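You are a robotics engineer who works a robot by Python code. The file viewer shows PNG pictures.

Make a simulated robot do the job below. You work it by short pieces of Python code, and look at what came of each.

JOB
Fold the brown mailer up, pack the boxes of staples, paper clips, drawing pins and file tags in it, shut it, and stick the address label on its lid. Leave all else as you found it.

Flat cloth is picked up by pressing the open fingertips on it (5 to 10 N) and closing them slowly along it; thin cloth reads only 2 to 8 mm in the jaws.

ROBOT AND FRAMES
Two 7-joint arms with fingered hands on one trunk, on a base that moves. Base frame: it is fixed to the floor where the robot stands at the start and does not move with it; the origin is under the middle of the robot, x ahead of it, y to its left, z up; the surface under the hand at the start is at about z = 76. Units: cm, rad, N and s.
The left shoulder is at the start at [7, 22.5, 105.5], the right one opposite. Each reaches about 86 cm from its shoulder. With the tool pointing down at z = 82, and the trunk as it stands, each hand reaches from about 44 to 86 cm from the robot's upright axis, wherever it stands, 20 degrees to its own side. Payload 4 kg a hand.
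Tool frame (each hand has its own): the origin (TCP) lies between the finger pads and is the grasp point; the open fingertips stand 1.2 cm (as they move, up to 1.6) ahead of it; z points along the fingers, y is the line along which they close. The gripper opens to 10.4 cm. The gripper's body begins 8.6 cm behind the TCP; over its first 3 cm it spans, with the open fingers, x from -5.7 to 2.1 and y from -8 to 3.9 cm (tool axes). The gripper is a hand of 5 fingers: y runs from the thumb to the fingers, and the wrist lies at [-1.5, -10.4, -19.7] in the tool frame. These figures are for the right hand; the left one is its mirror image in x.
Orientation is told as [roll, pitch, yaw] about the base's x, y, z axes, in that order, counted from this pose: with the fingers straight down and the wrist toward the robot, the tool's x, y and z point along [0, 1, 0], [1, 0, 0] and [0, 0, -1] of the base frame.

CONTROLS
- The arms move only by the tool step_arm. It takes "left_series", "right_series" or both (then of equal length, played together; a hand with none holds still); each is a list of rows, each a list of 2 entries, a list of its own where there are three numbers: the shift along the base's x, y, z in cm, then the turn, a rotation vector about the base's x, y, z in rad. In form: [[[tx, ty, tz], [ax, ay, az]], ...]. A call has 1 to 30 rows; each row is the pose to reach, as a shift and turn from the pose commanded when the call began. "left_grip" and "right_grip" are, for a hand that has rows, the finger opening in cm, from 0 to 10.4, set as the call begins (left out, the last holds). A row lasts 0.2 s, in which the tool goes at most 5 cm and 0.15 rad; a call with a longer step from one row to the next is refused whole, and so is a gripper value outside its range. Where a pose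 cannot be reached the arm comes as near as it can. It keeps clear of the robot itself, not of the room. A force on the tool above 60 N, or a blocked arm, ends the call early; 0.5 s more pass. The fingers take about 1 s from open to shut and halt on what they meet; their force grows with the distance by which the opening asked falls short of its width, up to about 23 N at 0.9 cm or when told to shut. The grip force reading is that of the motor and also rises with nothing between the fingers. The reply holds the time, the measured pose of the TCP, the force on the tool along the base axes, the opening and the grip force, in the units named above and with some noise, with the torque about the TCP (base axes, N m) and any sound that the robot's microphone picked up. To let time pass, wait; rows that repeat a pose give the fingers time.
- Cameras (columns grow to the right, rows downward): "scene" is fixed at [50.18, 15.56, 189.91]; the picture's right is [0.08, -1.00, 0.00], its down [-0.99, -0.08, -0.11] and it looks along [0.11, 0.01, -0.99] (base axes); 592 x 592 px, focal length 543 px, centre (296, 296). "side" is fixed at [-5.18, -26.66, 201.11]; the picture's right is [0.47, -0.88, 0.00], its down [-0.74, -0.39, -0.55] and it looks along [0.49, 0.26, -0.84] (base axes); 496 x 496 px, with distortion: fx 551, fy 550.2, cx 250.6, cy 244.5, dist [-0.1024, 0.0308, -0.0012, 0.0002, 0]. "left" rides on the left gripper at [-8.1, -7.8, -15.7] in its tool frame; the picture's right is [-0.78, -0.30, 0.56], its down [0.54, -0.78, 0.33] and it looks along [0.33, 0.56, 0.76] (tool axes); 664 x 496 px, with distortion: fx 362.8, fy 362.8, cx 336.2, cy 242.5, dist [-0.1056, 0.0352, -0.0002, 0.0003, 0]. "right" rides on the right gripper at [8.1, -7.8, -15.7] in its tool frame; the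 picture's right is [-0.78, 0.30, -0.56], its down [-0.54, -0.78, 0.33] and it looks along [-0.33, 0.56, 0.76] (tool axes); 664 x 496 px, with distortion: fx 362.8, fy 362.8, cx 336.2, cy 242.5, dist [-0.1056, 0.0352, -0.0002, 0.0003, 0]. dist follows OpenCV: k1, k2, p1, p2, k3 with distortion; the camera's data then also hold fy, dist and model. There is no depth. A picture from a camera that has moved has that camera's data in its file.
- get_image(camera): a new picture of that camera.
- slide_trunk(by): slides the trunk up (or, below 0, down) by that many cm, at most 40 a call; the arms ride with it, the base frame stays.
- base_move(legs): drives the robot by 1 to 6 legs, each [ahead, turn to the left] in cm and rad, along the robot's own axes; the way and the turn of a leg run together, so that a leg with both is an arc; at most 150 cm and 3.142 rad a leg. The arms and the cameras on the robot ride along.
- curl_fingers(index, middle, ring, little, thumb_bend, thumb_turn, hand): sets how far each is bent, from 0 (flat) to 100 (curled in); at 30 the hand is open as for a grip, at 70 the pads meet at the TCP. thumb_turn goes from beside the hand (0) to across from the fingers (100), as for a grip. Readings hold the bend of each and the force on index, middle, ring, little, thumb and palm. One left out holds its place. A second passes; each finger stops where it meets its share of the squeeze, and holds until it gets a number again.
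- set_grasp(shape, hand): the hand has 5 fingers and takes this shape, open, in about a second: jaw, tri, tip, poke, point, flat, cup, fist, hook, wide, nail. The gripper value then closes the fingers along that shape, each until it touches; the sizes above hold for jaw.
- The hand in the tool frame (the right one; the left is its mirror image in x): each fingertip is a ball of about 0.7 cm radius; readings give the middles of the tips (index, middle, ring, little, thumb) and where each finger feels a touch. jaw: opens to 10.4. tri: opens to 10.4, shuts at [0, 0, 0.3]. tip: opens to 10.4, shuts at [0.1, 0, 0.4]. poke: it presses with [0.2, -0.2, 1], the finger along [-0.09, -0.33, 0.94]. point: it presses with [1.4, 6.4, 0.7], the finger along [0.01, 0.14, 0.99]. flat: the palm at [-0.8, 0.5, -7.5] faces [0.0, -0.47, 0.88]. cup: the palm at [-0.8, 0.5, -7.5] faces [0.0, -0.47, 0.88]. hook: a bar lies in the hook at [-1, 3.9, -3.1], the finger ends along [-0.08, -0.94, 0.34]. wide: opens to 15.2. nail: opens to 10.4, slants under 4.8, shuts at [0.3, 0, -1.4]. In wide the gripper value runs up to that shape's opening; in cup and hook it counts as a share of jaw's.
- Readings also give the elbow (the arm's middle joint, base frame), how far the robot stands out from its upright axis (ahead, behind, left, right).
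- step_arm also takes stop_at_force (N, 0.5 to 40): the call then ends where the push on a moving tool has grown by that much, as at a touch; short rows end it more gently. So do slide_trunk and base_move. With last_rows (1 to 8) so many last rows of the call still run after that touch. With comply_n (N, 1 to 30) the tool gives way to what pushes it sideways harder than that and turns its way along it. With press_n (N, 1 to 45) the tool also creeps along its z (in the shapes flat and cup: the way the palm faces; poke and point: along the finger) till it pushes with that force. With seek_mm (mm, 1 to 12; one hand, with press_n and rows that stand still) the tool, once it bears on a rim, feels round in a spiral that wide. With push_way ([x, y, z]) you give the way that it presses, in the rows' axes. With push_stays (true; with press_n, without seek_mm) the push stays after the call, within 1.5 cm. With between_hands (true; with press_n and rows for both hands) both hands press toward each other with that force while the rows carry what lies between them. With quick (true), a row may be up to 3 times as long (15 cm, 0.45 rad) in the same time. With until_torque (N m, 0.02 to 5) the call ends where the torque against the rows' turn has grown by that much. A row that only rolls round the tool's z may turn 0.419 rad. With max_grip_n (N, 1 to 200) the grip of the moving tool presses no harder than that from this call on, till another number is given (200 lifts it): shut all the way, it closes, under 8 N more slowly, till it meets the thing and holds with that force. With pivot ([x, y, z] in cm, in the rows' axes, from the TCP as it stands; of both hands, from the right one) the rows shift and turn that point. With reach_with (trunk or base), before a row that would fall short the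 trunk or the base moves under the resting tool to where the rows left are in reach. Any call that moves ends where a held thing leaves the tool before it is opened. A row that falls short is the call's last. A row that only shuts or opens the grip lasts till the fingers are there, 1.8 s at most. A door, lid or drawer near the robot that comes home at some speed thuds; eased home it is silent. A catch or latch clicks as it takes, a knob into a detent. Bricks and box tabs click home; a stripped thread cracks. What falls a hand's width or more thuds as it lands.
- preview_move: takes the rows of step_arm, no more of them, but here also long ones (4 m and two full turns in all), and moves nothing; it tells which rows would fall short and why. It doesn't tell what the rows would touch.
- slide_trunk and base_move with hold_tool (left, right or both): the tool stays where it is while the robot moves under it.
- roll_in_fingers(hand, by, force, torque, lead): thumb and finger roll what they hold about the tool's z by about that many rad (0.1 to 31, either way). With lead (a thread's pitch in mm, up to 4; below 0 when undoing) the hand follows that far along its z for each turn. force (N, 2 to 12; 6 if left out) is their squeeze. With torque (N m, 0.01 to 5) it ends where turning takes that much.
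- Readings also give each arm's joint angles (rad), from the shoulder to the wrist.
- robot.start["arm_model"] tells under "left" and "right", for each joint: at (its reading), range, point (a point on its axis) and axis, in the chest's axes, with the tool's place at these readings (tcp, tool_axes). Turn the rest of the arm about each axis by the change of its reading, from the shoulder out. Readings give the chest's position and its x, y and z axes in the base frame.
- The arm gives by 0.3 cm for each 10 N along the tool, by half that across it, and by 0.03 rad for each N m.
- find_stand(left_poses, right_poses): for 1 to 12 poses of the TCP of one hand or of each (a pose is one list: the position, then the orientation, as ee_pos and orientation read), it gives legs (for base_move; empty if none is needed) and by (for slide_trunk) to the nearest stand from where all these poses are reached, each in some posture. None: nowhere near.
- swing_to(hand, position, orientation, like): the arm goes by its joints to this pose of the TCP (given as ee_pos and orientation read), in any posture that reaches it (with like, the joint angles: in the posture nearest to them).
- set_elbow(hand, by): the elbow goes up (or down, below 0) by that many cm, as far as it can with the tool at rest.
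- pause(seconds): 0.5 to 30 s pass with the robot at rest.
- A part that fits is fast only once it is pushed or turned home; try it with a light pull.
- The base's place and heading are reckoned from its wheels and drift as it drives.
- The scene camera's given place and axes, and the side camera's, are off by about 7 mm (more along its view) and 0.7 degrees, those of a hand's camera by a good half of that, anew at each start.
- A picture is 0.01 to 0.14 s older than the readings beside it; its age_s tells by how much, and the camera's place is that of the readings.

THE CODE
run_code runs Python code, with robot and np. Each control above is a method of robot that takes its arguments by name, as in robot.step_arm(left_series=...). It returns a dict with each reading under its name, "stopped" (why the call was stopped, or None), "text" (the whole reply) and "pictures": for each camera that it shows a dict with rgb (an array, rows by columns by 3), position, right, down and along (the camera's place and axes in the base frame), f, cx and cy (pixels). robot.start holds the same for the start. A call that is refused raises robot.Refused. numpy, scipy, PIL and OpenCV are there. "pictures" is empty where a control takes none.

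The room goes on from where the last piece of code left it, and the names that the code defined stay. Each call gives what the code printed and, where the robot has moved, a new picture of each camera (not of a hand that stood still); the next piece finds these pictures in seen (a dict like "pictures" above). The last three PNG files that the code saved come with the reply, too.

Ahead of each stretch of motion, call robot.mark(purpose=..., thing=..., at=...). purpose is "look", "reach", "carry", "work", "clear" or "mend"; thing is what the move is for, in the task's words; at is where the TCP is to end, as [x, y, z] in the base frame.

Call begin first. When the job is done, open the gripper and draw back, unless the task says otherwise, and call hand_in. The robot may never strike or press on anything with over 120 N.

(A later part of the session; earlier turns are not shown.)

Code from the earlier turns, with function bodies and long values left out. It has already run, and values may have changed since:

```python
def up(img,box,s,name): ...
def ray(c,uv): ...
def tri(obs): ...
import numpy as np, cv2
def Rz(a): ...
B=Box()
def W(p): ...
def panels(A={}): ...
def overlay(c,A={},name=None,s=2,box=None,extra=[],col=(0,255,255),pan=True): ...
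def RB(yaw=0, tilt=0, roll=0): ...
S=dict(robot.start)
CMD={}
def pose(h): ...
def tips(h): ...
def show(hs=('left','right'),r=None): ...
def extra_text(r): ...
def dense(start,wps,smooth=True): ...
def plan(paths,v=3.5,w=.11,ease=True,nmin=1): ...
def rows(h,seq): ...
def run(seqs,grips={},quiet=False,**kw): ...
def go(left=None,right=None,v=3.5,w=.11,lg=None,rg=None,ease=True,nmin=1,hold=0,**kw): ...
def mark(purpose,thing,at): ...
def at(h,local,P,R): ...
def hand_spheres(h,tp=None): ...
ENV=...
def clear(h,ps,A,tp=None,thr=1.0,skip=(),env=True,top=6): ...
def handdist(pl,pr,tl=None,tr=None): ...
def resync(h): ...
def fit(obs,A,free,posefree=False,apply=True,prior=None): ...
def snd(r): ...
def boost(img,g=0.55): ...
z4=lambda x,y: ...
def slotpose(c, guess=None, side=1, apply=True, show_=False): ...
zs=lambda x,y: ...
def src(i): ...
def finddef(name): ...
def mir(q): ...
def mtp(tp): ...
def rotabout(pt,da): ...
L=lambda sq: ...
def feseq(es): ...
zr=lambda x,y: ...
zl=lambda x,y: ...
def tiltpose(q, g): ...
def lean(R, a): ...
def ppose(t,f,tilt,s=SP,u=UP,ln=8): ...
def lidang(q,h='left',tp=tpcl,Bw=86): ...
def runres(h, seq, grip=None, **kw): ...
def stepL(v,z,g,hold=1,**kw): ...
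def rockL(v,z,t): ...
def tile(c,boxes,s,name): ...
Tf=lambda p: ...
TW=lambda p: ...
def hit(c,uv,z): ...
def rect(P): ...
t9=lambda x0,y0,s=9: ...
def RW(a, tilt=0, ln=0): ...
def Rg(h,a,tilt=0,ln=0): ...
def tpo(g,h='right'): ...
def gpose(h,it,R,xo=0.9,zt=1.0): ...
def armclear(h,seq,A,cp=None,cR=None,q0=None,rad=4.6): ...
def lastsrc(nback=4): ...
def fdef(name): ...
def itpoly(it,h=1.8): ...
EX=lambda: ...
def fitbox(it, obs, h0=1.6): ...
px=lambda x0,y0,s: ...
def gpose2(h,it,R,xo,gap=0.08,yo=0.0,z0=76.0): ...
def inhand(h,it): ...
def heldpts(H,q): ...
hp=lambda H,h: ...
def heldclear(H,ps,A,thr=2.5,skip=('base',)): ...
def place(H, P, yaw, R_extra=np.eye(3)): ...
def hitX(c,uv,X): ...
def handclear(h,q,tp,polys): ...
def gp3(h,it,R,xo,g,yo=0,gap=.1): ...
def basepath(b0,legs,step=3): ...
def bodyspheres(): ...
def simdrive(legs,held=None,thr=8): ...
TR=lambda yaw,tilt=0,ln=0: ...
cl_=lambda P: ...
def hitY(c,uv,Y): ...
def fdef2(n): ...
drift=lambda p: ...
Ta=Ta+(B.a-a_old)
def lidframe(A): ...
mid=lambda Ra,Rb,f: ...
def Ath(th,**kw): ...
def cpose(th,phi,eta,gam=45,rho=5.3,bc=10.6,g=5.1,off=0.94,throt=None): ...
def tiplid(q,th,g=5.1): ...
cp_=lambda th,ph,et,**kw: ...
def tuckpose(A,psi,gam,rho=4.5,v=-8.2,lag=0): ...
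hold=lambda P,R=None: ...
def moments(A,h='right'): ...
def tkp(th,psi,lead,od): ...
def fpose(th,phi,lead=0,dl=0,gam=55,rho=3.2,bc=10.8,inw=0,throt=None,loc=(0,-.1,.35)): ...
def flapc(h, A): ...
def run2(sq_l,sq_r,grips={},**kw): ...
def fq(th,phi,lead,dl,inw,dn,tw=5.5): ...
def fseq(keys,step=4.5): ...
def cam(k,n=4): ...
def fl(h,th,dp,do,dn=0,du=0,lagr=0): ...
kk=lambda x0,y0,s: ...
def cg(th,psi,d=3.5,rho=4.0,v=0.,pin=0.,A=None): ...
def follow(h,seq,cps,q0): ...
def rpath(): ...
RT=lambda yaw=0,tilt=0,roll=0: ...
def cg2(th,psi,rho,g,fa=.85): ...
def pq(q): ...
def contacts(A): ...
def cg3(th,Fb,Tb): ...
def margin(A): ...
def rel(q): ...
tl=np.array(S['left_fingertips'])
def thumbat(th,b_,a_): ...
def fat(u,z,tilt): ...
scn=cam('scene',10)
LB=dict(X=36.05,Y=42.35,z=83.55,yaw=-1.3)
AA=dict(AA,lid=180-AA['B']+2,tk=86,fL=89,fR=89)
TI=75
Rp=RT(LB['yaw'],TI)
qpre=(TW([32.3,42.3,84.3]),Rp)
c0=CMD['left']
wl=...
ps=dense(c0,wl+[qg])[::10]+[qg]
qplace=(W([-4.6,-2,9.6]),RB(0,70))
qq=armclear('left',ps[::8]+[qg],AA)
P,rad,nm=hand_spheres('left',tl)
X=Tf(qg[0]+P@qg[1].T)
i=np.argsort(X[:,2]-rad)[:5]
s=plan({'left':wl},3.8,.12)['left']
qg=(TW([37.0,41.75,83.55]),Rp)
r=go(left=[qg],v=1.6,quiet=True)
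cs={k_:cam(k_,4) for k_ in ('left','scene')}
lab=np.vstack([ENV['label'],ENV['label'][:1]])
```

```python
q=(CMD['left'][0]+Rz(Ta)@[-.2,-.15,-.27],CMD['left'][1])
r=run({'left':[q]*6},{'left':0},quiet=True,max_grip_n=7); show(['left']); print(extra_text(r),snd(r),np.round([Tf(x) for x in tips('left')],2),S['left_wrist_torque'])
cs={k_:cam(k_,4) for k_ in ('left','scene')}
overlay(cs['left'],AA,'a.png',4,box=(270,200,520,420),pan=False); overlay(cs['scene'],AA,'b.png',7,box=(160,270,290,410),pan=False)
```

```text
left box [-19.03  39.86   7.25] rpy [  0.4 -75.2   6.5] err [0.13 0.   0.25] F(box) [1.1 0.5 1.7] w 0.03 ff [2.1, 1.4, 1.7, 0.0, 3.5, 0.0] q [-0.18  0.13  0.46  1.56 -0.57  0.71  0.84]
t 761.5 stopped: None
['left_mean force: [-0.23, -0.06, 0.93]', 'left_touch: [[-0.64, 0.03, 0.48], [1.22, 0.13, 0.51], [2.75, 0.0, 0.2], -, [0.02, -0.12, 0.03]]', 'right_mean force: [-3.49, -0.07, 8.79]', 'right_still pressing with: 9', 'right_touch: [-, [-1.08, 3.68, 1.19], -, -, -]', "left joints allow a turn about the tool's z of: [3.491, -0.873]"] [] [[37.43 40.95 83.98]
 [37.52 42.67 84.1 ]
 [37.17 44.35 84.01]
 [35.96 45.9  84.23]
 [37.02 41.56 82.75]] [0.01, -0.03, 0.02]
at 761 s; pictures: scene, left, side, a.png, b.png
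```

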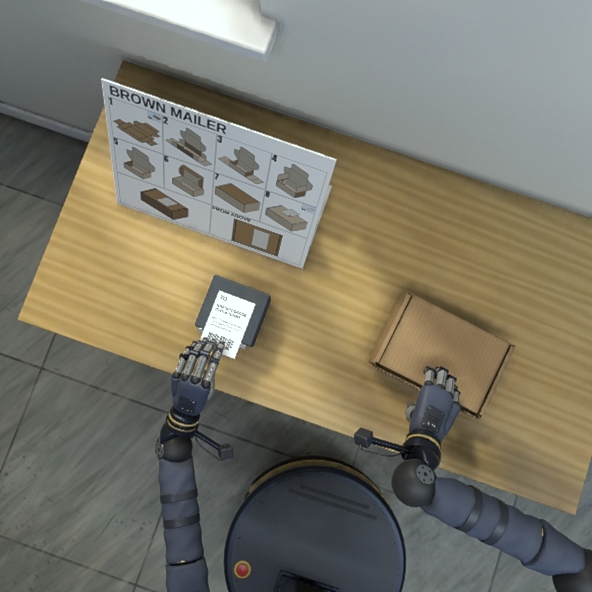

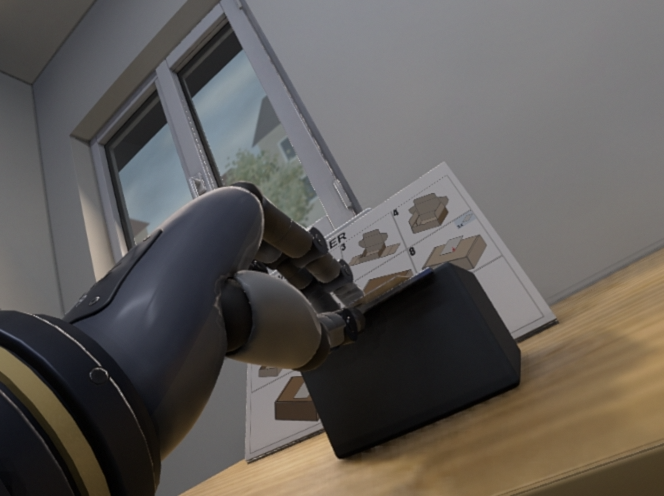

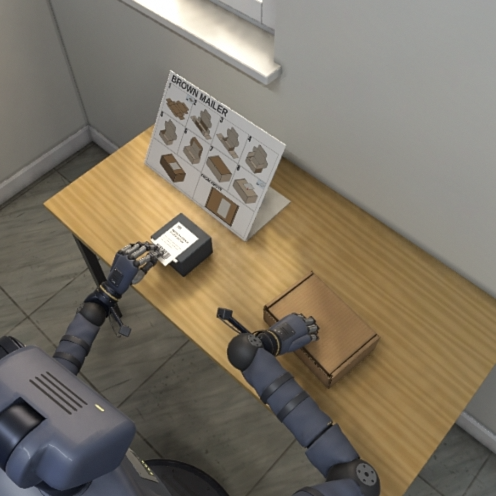

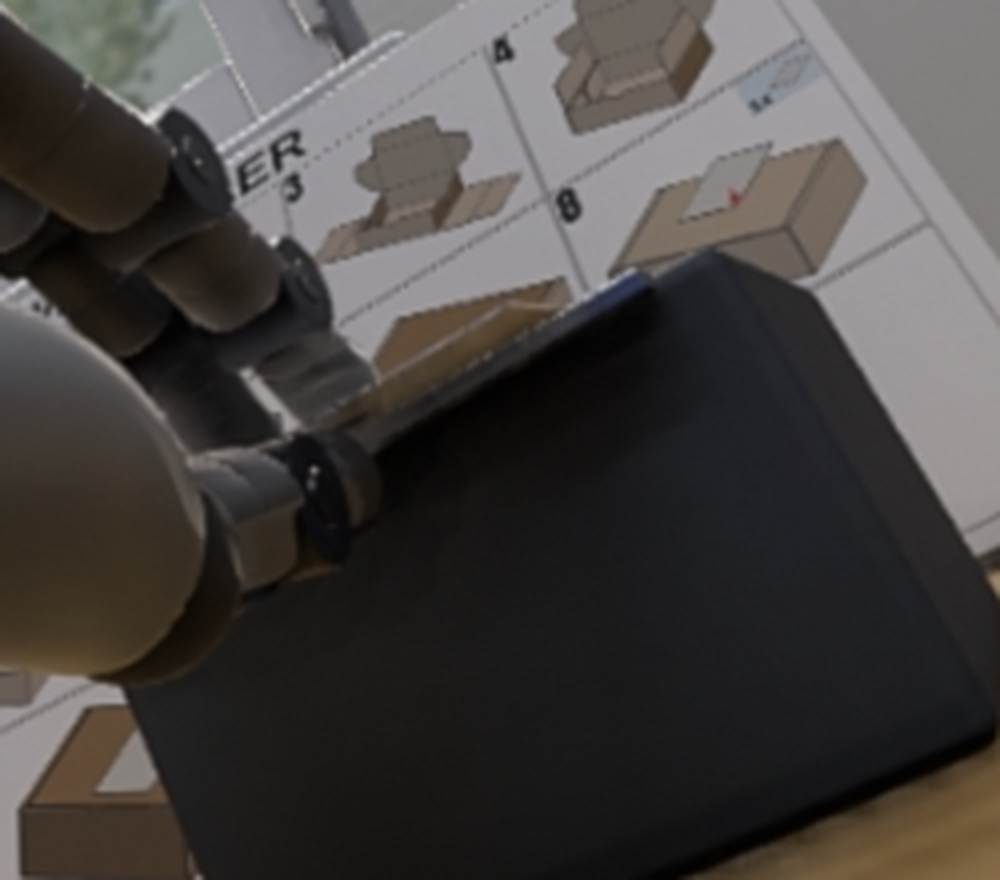

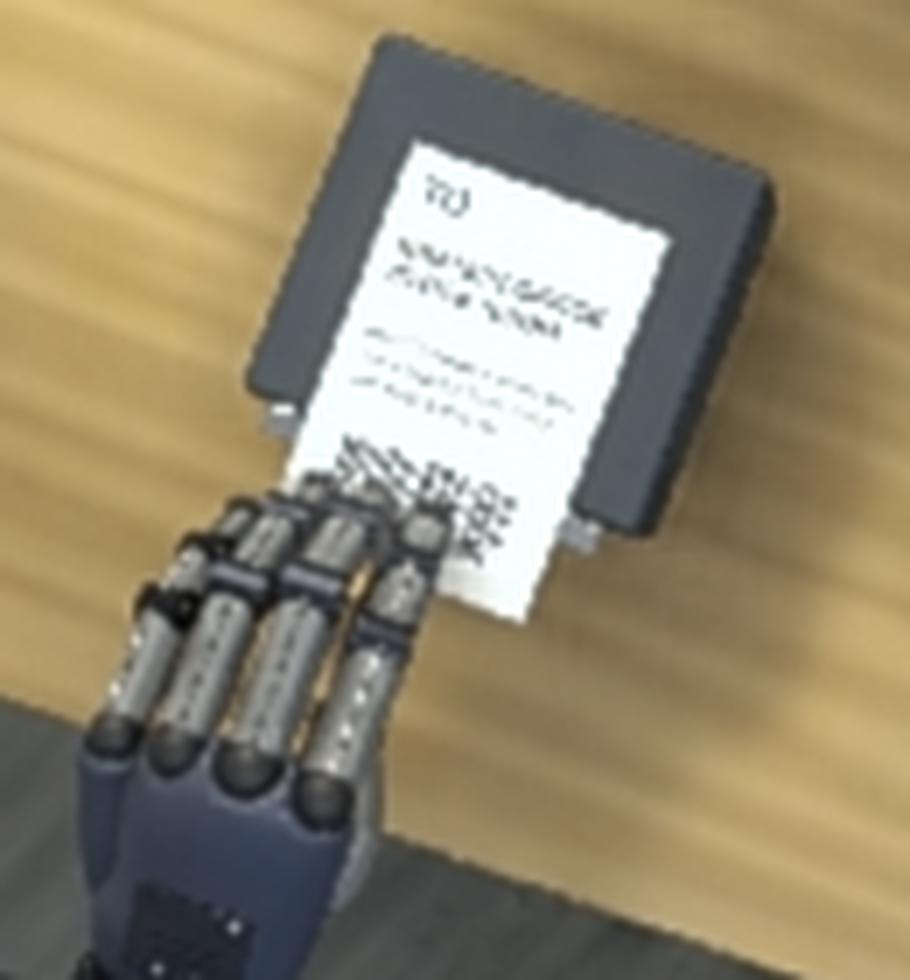

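```python
c0=CMD['left']; sq=[(c0[0]+Rz(Ta)@[-.35*i,0,.3*i],c0[1]) for i in(1,2,3,4,5)]
mark('work','address label (peel it off the dispenser)',sq[-1][0])
r=run({'left':sq+[sq[-1]]},quiet=True,stop_at_force=6,max_grip_n=10); show(['left']); print(extra_text(r),snd(r),np.round([Tf(x) for x in tips('left')],2),S['left_wrist_torque'])
cs={k_:cam(k_,4) for k_ in ('left','scene','side')}
up(boost(cs['left']['rgb'],.6),(270,200,520,420),4,'a.png'); overlay(cs['scene'],AA,'b.png',7,box=(160,270,290,410),pan=False); up(cs['side']['rgb'],(110,200,225,300),8,'c.png')
```

```text
left box [-19.19  40.09   7.49] rpy [  0.4 -75.2   6.4] err [0. 0. 0.] F(box) [ 1.2 -0.5  1.9] w 0.03 ff [4.6, 2.3, 2.8, 0.0, 8.6, 0.0] q [-0.19  0.13  0.46  1.57 -0.57  0.71  0.85]
t 762.5 stopped: stopped in row 3 (left hand): the force on the tool changed by as much as was asked; the commanded pose now lies on the row's line, as far along as the tool got
['left_touch: [[-0.55, 0.19, 0.54], [1.16, 0.07, 0.44], [2.66, -0.01, 0.28], -, [-0.03, -0.06, 0.1]]', 'right_still pressing with: 9', 'right_touch: [-, [-0.9, 3.73, 1.19], -, -, -]', "left joints allow a turn about the tool's z of: [3.491, -0.873]", "stopped in row 3 (left hand): the force on the tool changed by as much as was asked; the commanded pose now lies on the row's line, as far along as the tool got"] [] [[37.3  41.19 84.22]
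 [37.39 42.96 84.23]
 [37.05 44.51 84.22]
 [35.84 46.2  84.27]
 [36.81 41.89 83.24]] [0.01, -0.06, 0.01]
at 763 s; pictures: scene, side, a.png, b.png, c.png
```

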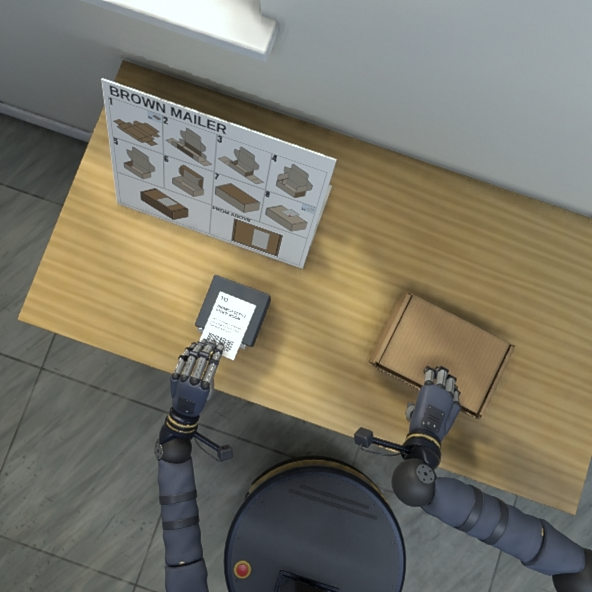

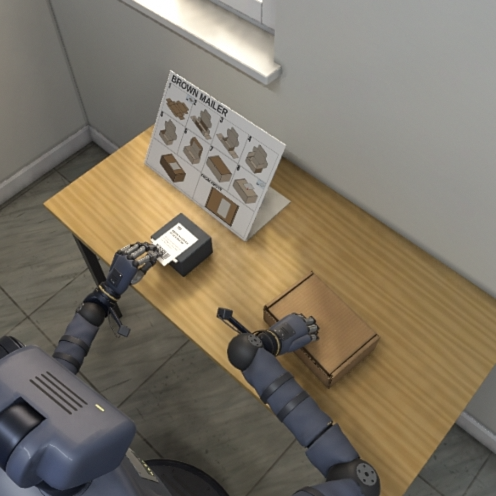

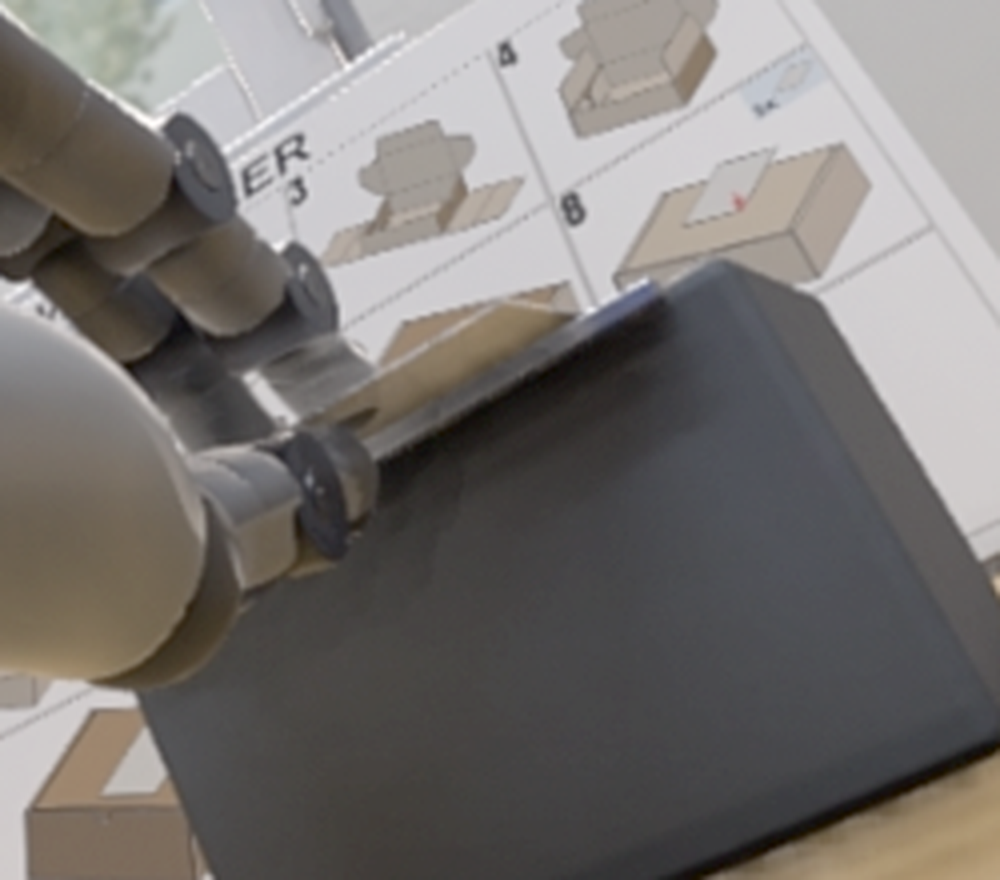

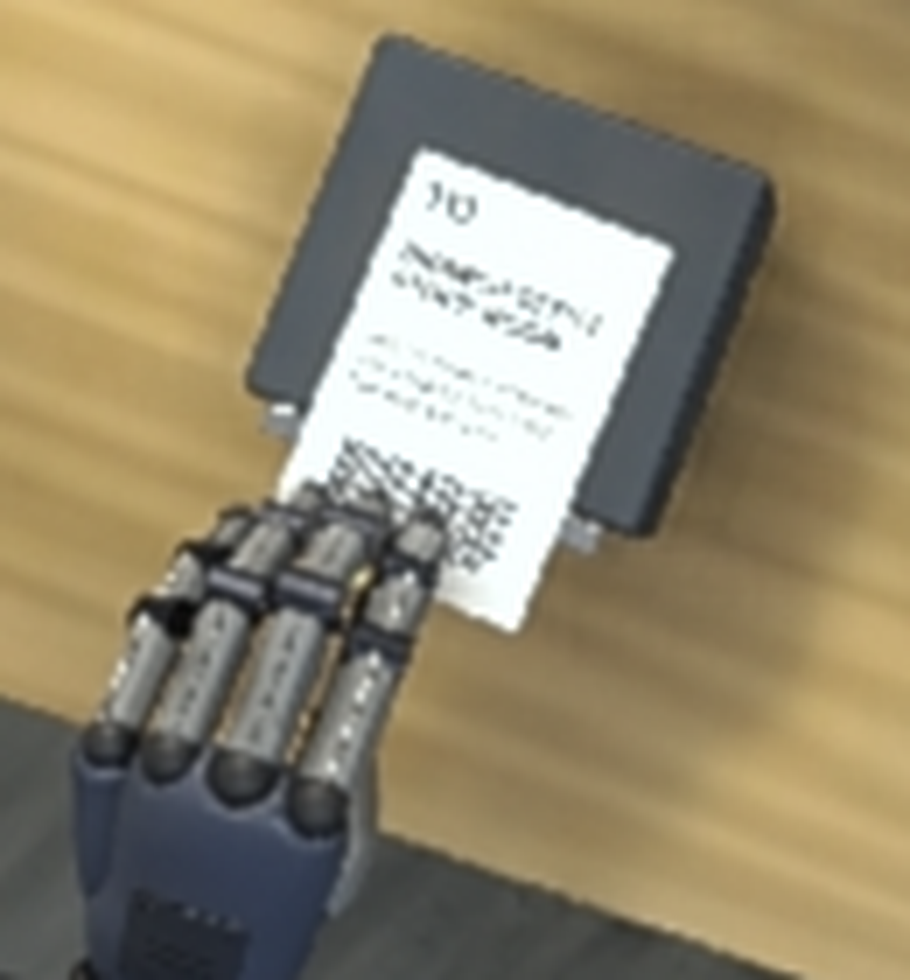

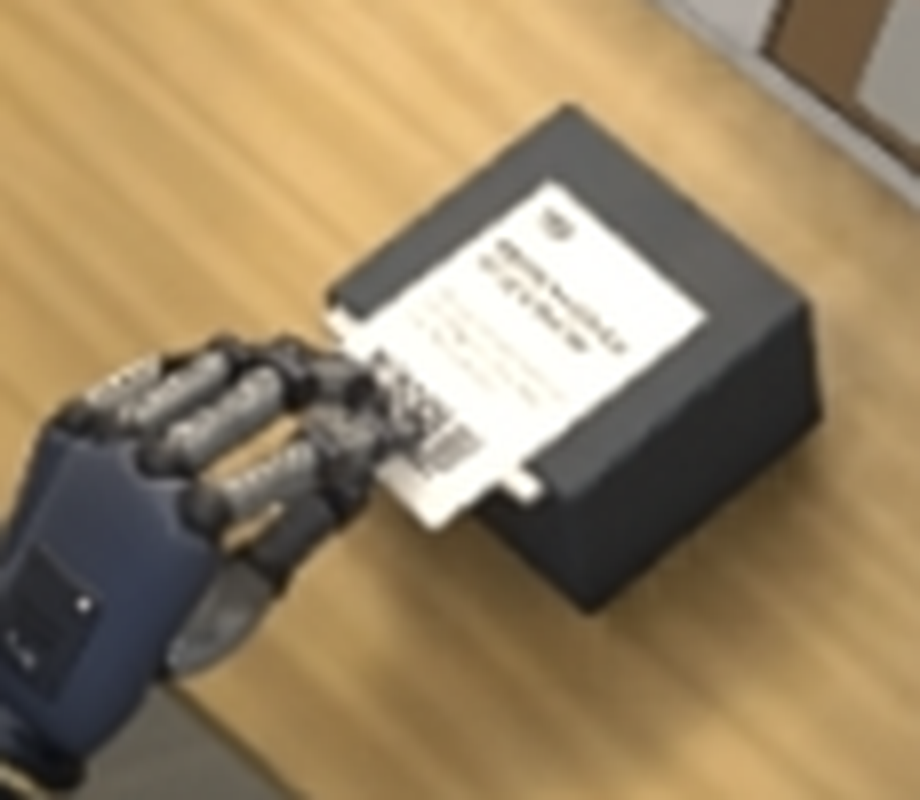

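```python
resync('right'); c0=CMD['left']; r0=CMD['right']
mark('carry','address label',c0[0]+[0,0,7])
r=go(left=[(c0[0]+Rz(Ta)@[-.3,0,2],c0[1]),(c0[0]+Rz(Ta)@[-1,-1.5,7],c0[1])],right=[(r0[0]+[0,0,2],r0[1]),(r0[0]+Rz(B.a)@[1.5,-.5,6],r0[1])],v=1.6,quiet=True,hold=1)
CMD['right']=pose('right'); show(); print(extra_text(r),snd(r))
cs={k_:cam(k_,5) for k_ in ('left','right','scene','side')}
up(boost(cs['left']['rgb'],.6),(270,200,520,420),4,'a.png'); overlay(cs['right'],AA,'b.png',1.5); up(cs['side']['rgb'],(110,190,225,290),8,'c.png')
```

```text
left box [-19.97  38.36  14.22] rpy [  0.1 -74.8   6.7] err [-0.01 -0.09 -0.27] F(box) [ 0.  -0.1  0.3] w 0.03 ff [4.9, 2.6, 0.1, 0.0, 8.2, 0.0] q [-0.29  0.19  0.41  1.87 -0.59  0.48  0.96]
right box [-6.65  0.92 13.31] rpy [ -0.1 -11.8   0.1] err [0. 0. 0.] F(box) [ 0.6  0.3 -0.2] w 6.15 ff [0.0, 0.0, 0.0, 0.0, 0.0, 0.0] q [ 1.11  0.32 -1.34  1.81  0.3  -1.69  1.45]
t 763.9 stopped: None
['left_touch: [[-0.6, 0.07, 0.28], [1.24, 0.01, 0.32], -, -, [0.02, 0.05, 0.27]]', "left joints allow a turn about the tool's z of: [3.665, -0.873]", "right joints allow a turn about the tool's z of: [0.524, -4.189]"] []
at 764 s; pictures: scene, right, left, side, a.png, b.png, c.png
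```

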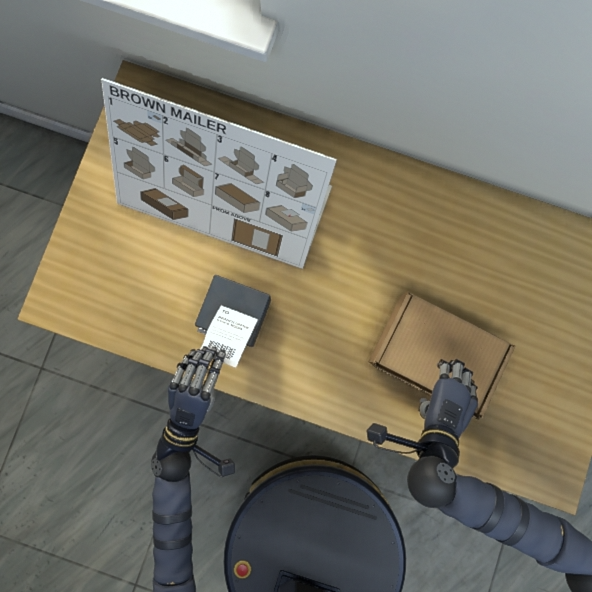

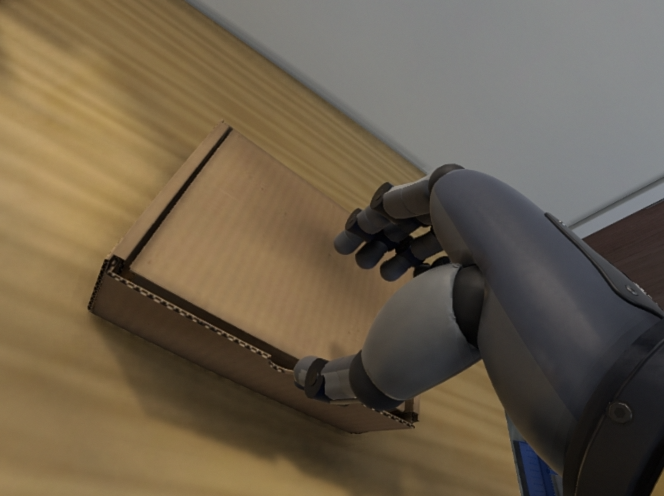

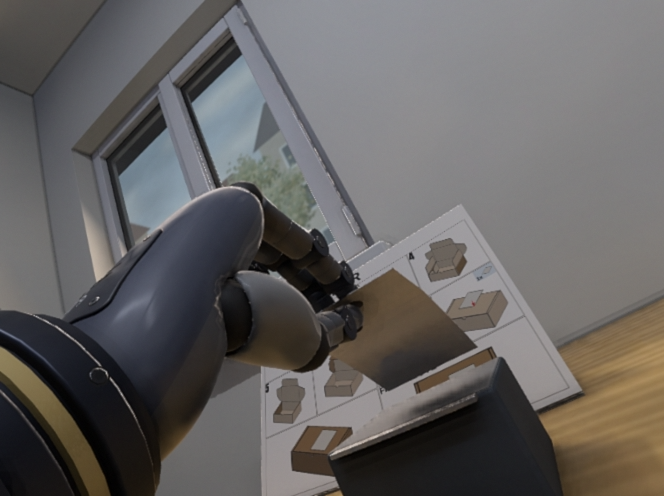

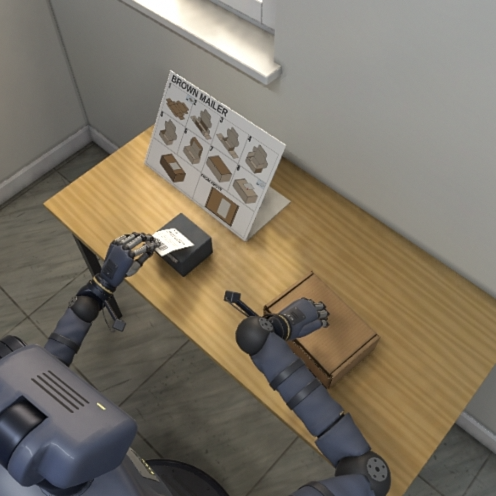

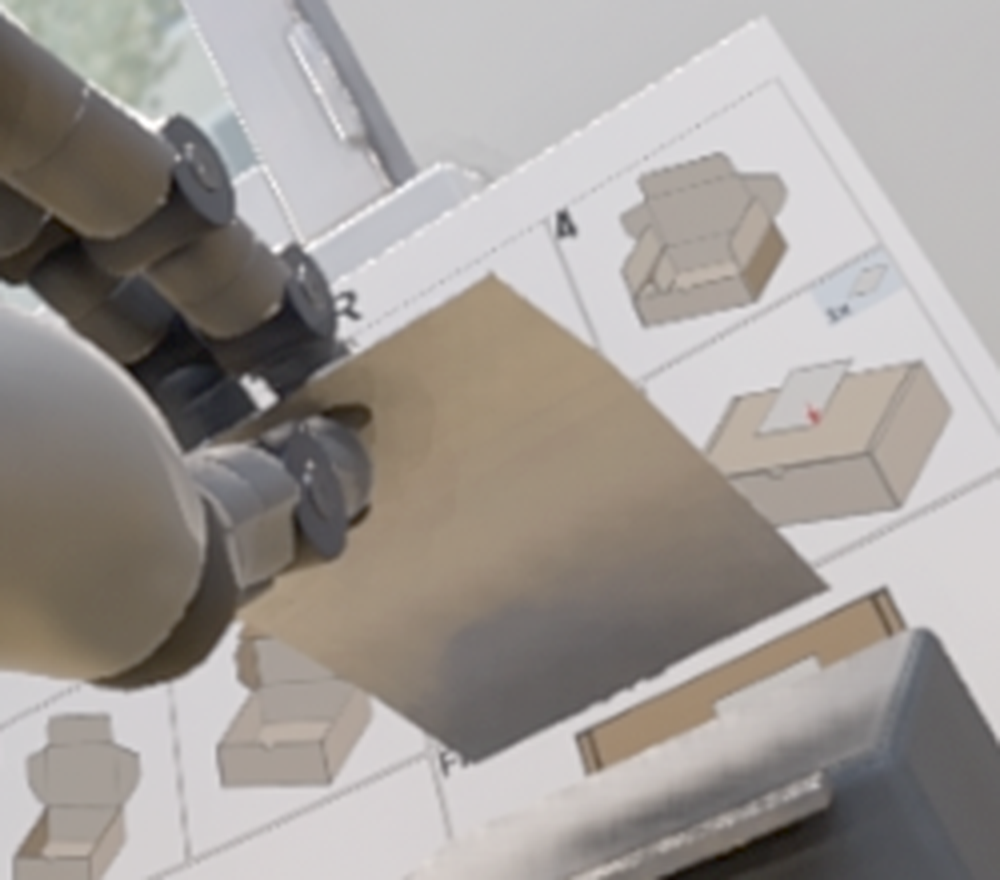

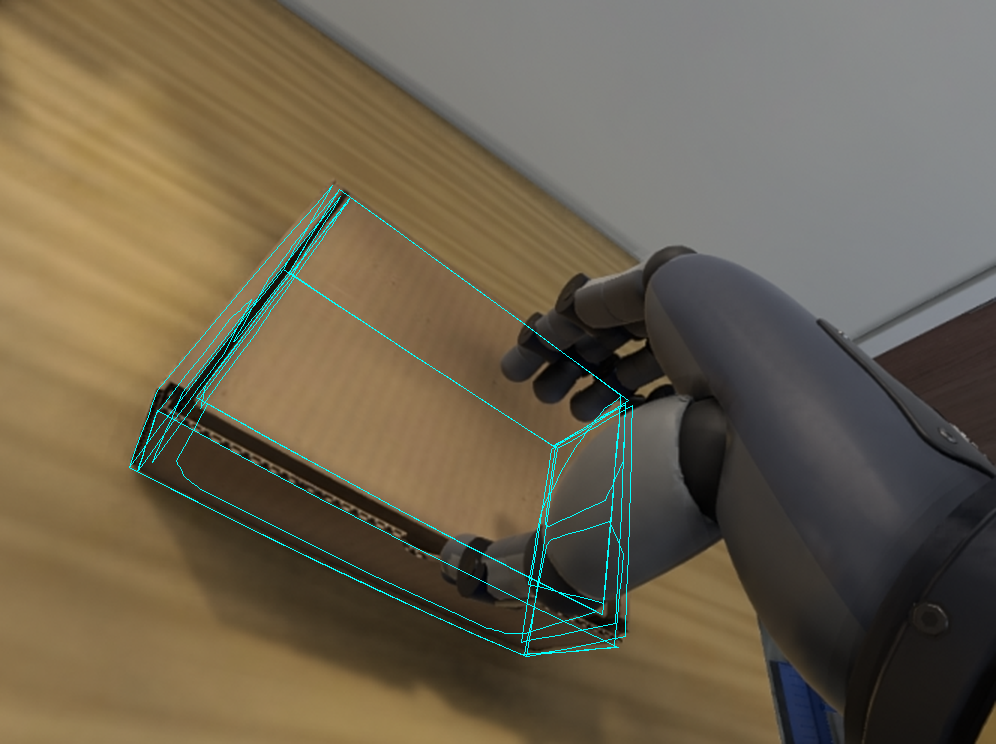

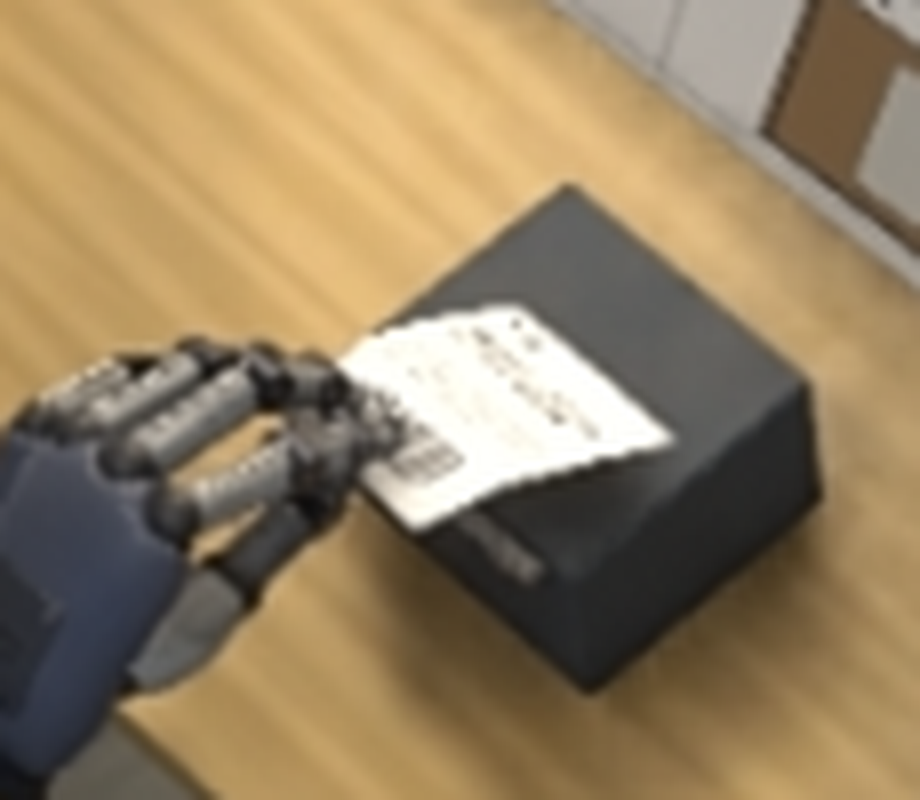

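```python
up(cs['scene']['rgb'],(185,290,275,380),10,'a.png'); up(boost(cs['left']['rgb'],.7),(320,255,500,405),6,'b.png'); up(cs['side']['rgb'],(145,218,205,268),16,'c.png')
```

```text
at 764 s; pictures: a.png, b.png, c.png
```

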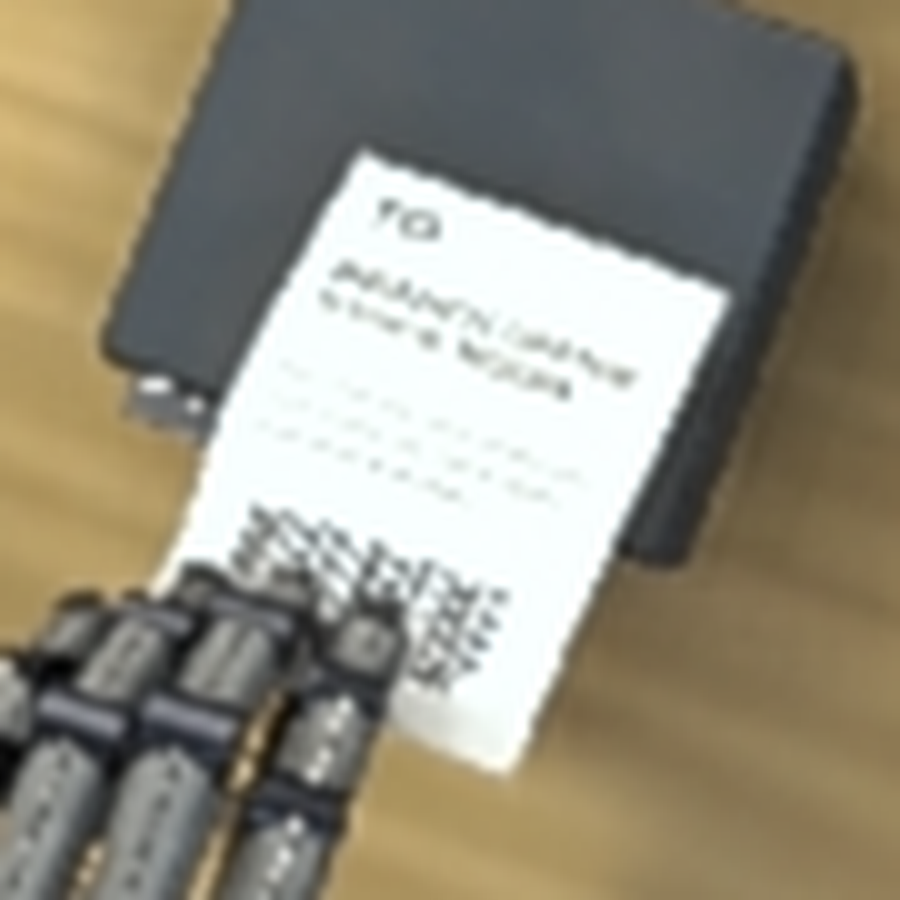

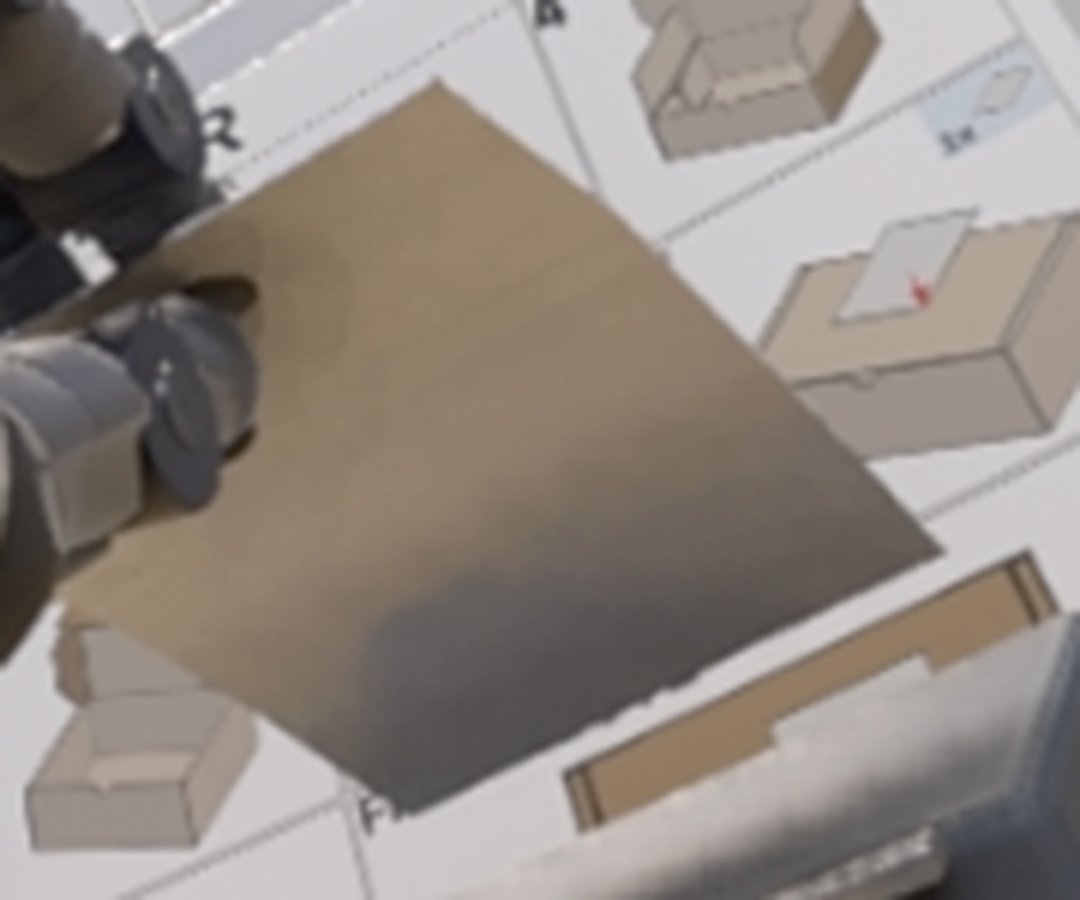

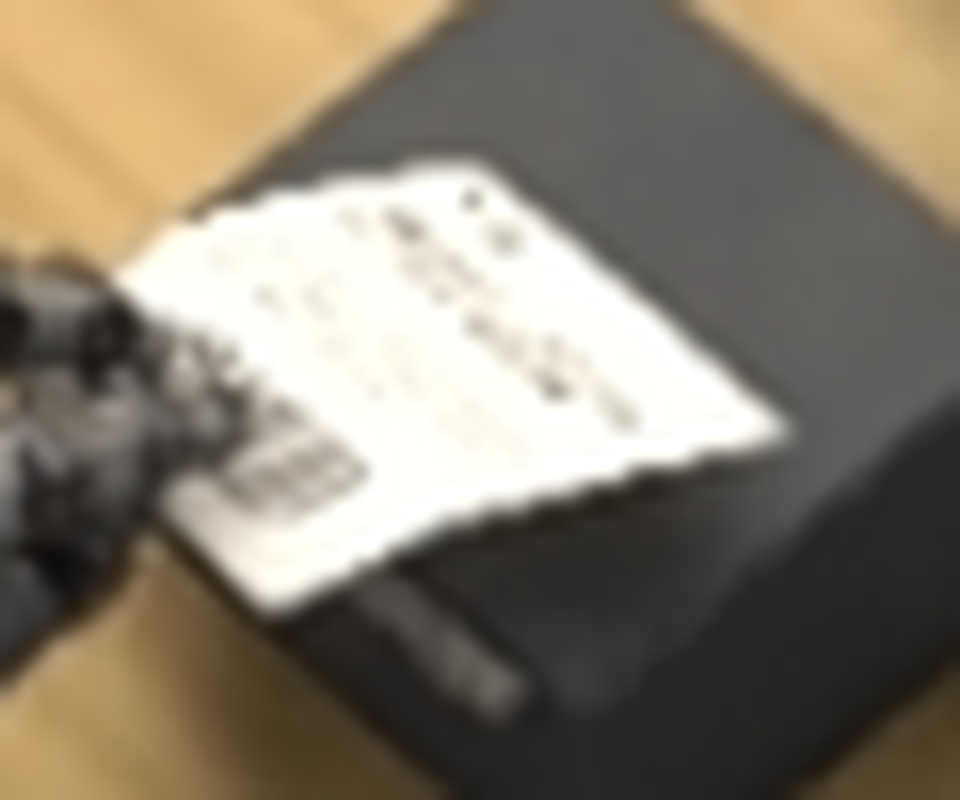

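```python
s_=kk(185,290,10); l_=kk(320,255,6); d_=kk(145,218,16); cl,sc,sd=cs['left'],cs['scene'],cs['side']
off=Rz(Ta)@[-.15,-.6,0]
sh=lambda c:dict(c,position=np.asarray(c['position'])+off)
pL,RL=pose('left'); LC={}
for nm,ob_ in (('NR',[(cl,l_(438,78)),(sh(sc),s_(512,776)),(sh(sd),d_(272,618))]),('FR',[(cl,l_(944,550)),(sh(sc),s_(734,293)),(sh(sd),d_(800,432))]),('FL',[(cl,l_(405,816)),(sh(sc),s_(360,148)),(sh(sd),d_(474,156))])):
    X,e=tri([(c,np.array(uv)) for c,uv in ob_]); LC[nm]=X; print(nm,np.round(Tf(X),2),'rel TCP',np.round((X-pL)@Rz(Ta),2),e)
print(np.round(Tf(pL),2),np.linalg.norm(LC['FR']-LC['FL']),np.linalg.norm(LC['FR']-LC['NR']))
e=(LC['FL']-LC['FR'])@Rz(Ta); print('label yaw T',np.degrees(np.arctan2(-e[0],e[1])),'roll',np.degrees(np.arctan2(e[2],e[1])))
# right edge profile: intersect left-camera rays with the vertical plane of that edge
n=np.cross(LC['FR']-LC['NR'],[0,0,1.]); n/=np.linalg.norm(n)
for uv in((438,78),(520,138),(595,194),(680,277),(760,360),(860,462),(944,550)):
    d=ray(cl,np.array(l_(*uv))); X=cl['position']+d*((LC['NR']-cl['position'])@n)/(d@n); print(np.round((X-pL)@Rz(Ta),2))
up(boost(cs['right']['rgb'],.7),(70,110,290,340),4,'a.png'); up(boost(cs['right']['rgb'],.7),(300,370,440,450),6,'b.png'); up(boost(cs['scene']['rgb'],.8),(355,280,530,430),6,'c.png')
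```

```text
NR [34.58 36.4  90.92] rel TCP [-1.2  -3.83  0.42] [array([0.1, 0.5]), array([-0. ,  0.3]), array([ 0.1, -0.2])]
FR [44.49 36.02 85.21] rel TCP [ 8.72 -4.22 -5.29] [array([ 0.3, -0.3]), array([-0.2, -0.1]), array([0. , 0.1])]
FL [44.76 43.8  85.11] rel TCP [ 8.98  3.57 -5.39] [array([-1. ,  0.1]), array([0.1, 0. ]), array([0.3, 0.1])]
[35.78 40.24 90.5 ] 7.790573234315007 11.448196461629179
label yaw T -1.9320475642710473 roll -0.6995752031232426
[-1.17 -3.84  0.45]
[ 0.29 -3.89 -0.07]
[ 1.78 -3.95 -0.62]
[ 3.25 -4.01 -1.54]
[ 4.67 -4.06 -2.55]
[ 6.7  -4.14 -3.95]
[ 8.56 -4.21 -5.29]
at 764 s; pictures: a.png, b.png, c.png
```

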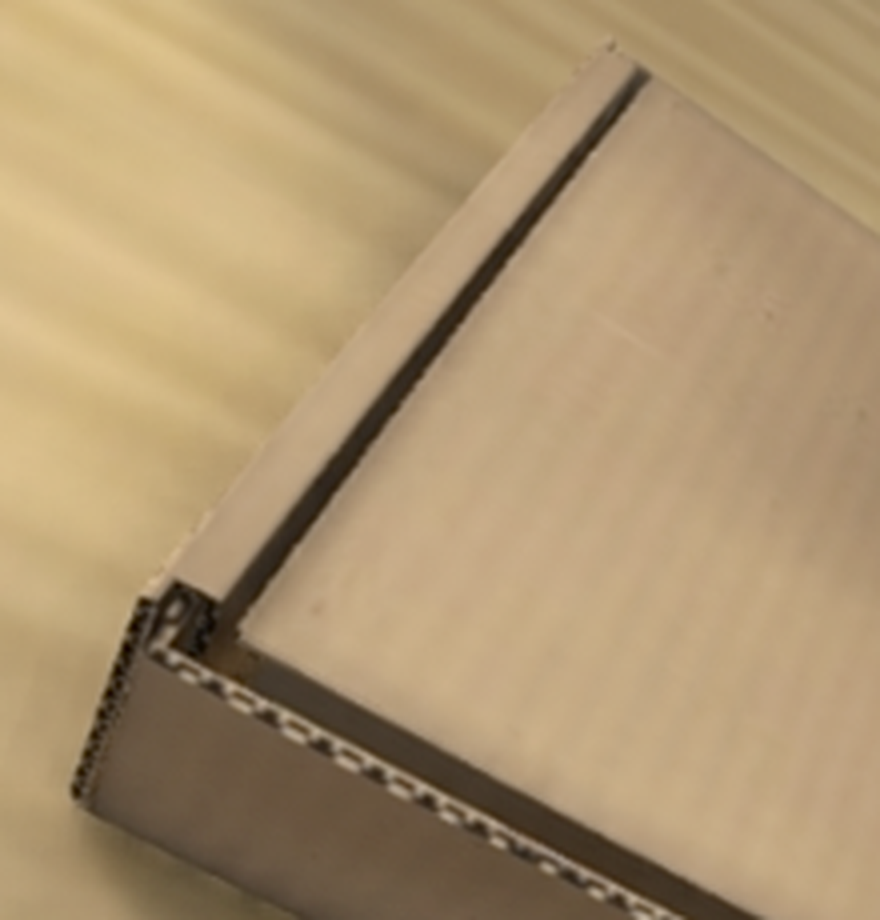

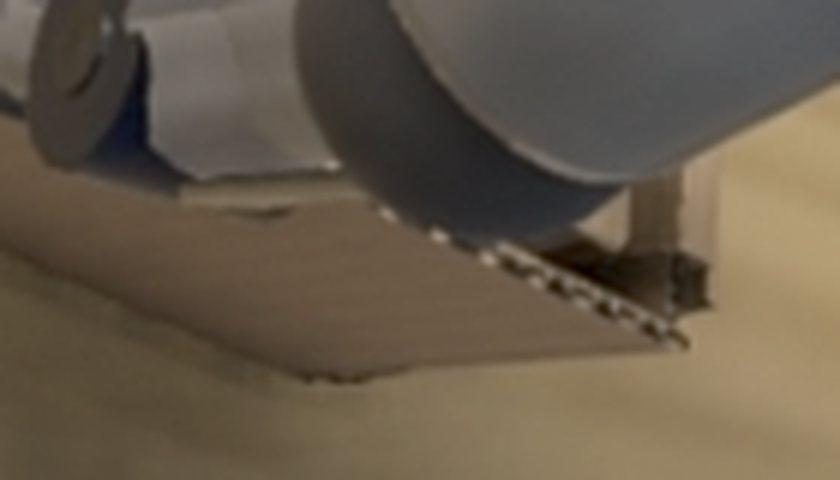

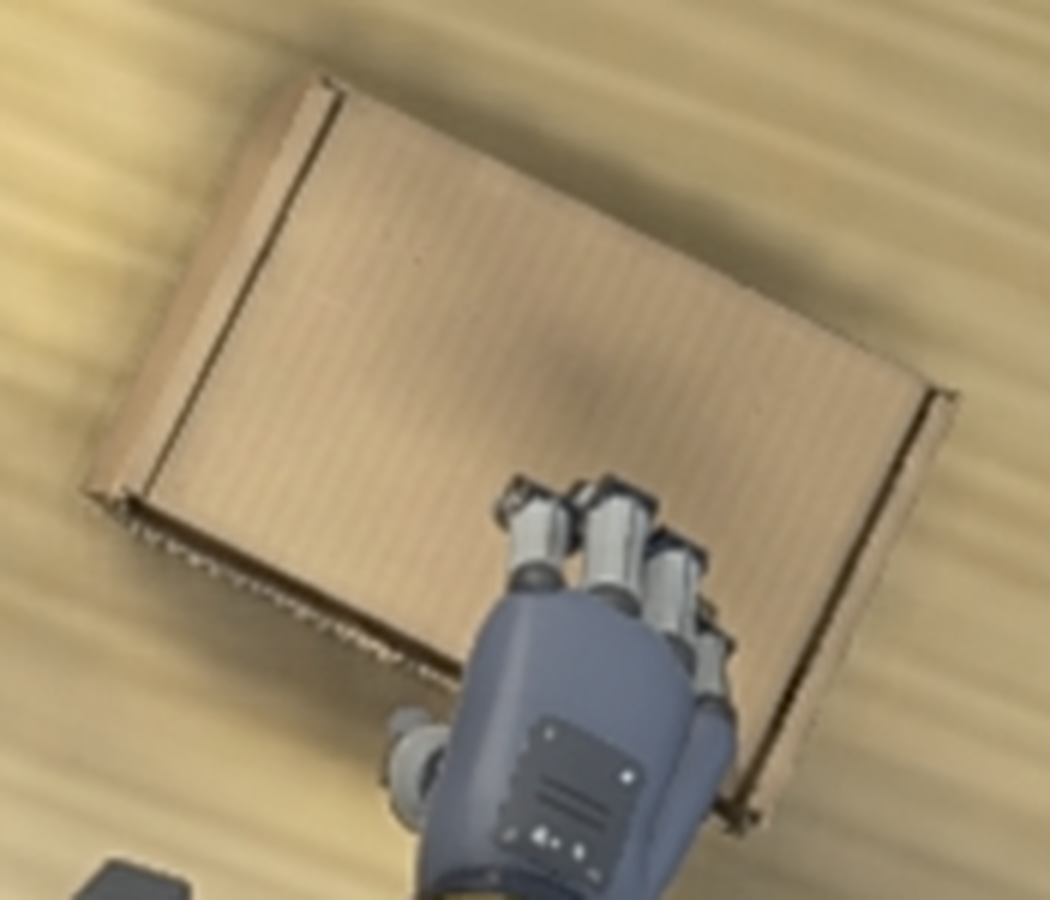

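```python
a=kk(70,110,4); b=kk(300,370,6); c_=kk(355,280,6); cr=cs['right']
obs=[(cr,a(650,76),'lid',1),(cr,a(241,636),'lid',2),(cr,a(158,592),'L',3),(cr,a(78,800),'L',0),(cr,a(606,44),'L',2),(cr,a(154,652),'F',2),(cr,a(600,892),'F',(2,3)),(cr,a(600,832),'lid',(2,3)),(cr,a(860,221),'lid',(0,1)),(cr,b(686,342),'F',3),(cr,b(706,304),'R',3),(cr,b(320,380),'R',0)]
A15=fit(obs,AA,['lid','F','B'],posefree=True); print('theta',180-A15['B']-A15['lid'])
obs2=[(sc,c_(346,94),'lid',1),(sc,c_(927,388),'lid',0),(sc,c_(148,499),'lid',2),(sc,c_(730,797),'lid',3),(sc,c_(85,490),'L',0),(sc,c_(320,75),'L',2),(sc,c_(958,397),'R',2),(sc,c_(742,830),'F',3),(sc,c_(300,614),'F',(2,3))]
A15s=fit(obs2,A15,['lid','F'],posefree=True,apply=False)
AA=dict(A15); print(B.a,np.round(panels(AA)['lid'],2))
dl=(LC['FR']+LC['FL'])/2-pL; relF=RL.T@dl; ylab=Ta-1.93; Rq=Rz(B.a-ylab)@RL
def lp(u,z,v=-2.0): # hand pose with the hanging far edge's middle at (u,v,z)
    return at('left',relF,W([u,v,z]),Rq)
qh=lp(5.7,10.0); print(pq(qh))
tc=tpo(0.0); Rr=RB(45,3); qr=(W([6.8,-3.5,15.5]),Rr)
c0=CMD['left']; wl=[(W([-17,30,16.5]),mid(c0[1],Rq,.3)),(W([-6,8,16.5]),Rq),qh]; wr=[(W([1,-3,16]),mid(CMD['right'][1],Rr,.6)),qr]
s=plan({'left':wl,'right':wr},3.0,.1); print(len(s['left'])); print([handdist(p_,q_,tpo(0,'left'),tc) for p_,q_ in list(zip(s['left'],s['right']))[::3]])
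print(robot.preview_move(left_series=rows('left',s['left']),right_series=rows('right',s['right']))['text'][:300])
```

```text
{'lid': 97.9, 'F': 84.6, 'B': 88.5} pose [0.31 0.01 0.63] res(mm) [ 1.4  0.3  0.6  0.4 -0.4  0.3 -0.4 -0.  -0.   0.8 -0.4 -0.   0.3  0.1
  0.5 -0.7 -0.   0.1 -1.4 -0.6 -0.1]
theta -6.396510309273154
{'lid': 93.7, 'F': 87.5} pose [-0.31  0.61 -0.14] res(mm) [ 1.2 -0.5  0.2 -0.9  0.6 -2.3  0.3 -2.1 -3.2  2.  -1.4  2.3 -0.4  3.2
  0.   2.1  1.3]
-22.944513229071067 [[  7.9  -10.55   7.7 ]
 [  7.9   10.55   7.7 ]
 [ -6.76  10.55   6.05]
 [ -6.76 -10.55   6.05]]
(array([-3.15, -1.97, 15.34]), -74.8)
15
[(25.1, 'index', 'camera'), (20.7, 'index', 'camera'), (16.1, 'index', 'camera'), (11.5, 'index', 'camera'), (8.2, 'indextip', 'thumb')]
every row is in reach
left fingertips at the last pose, as now bent (base frame): [[47.9, -17.0, 92.0], [48.6, -15.4, 92.0], [48.7, -13.7, 91.7], [48.3, -11.8, 92.0], [47.7, -16.2, 91.0]]
right fingertips at the last pose, as now bent (base frame): [[59.6, -19.7, 91.6], [60.2, -21.3, 91.6], [60.8, -
at 764 s; pictures: scene, side
```

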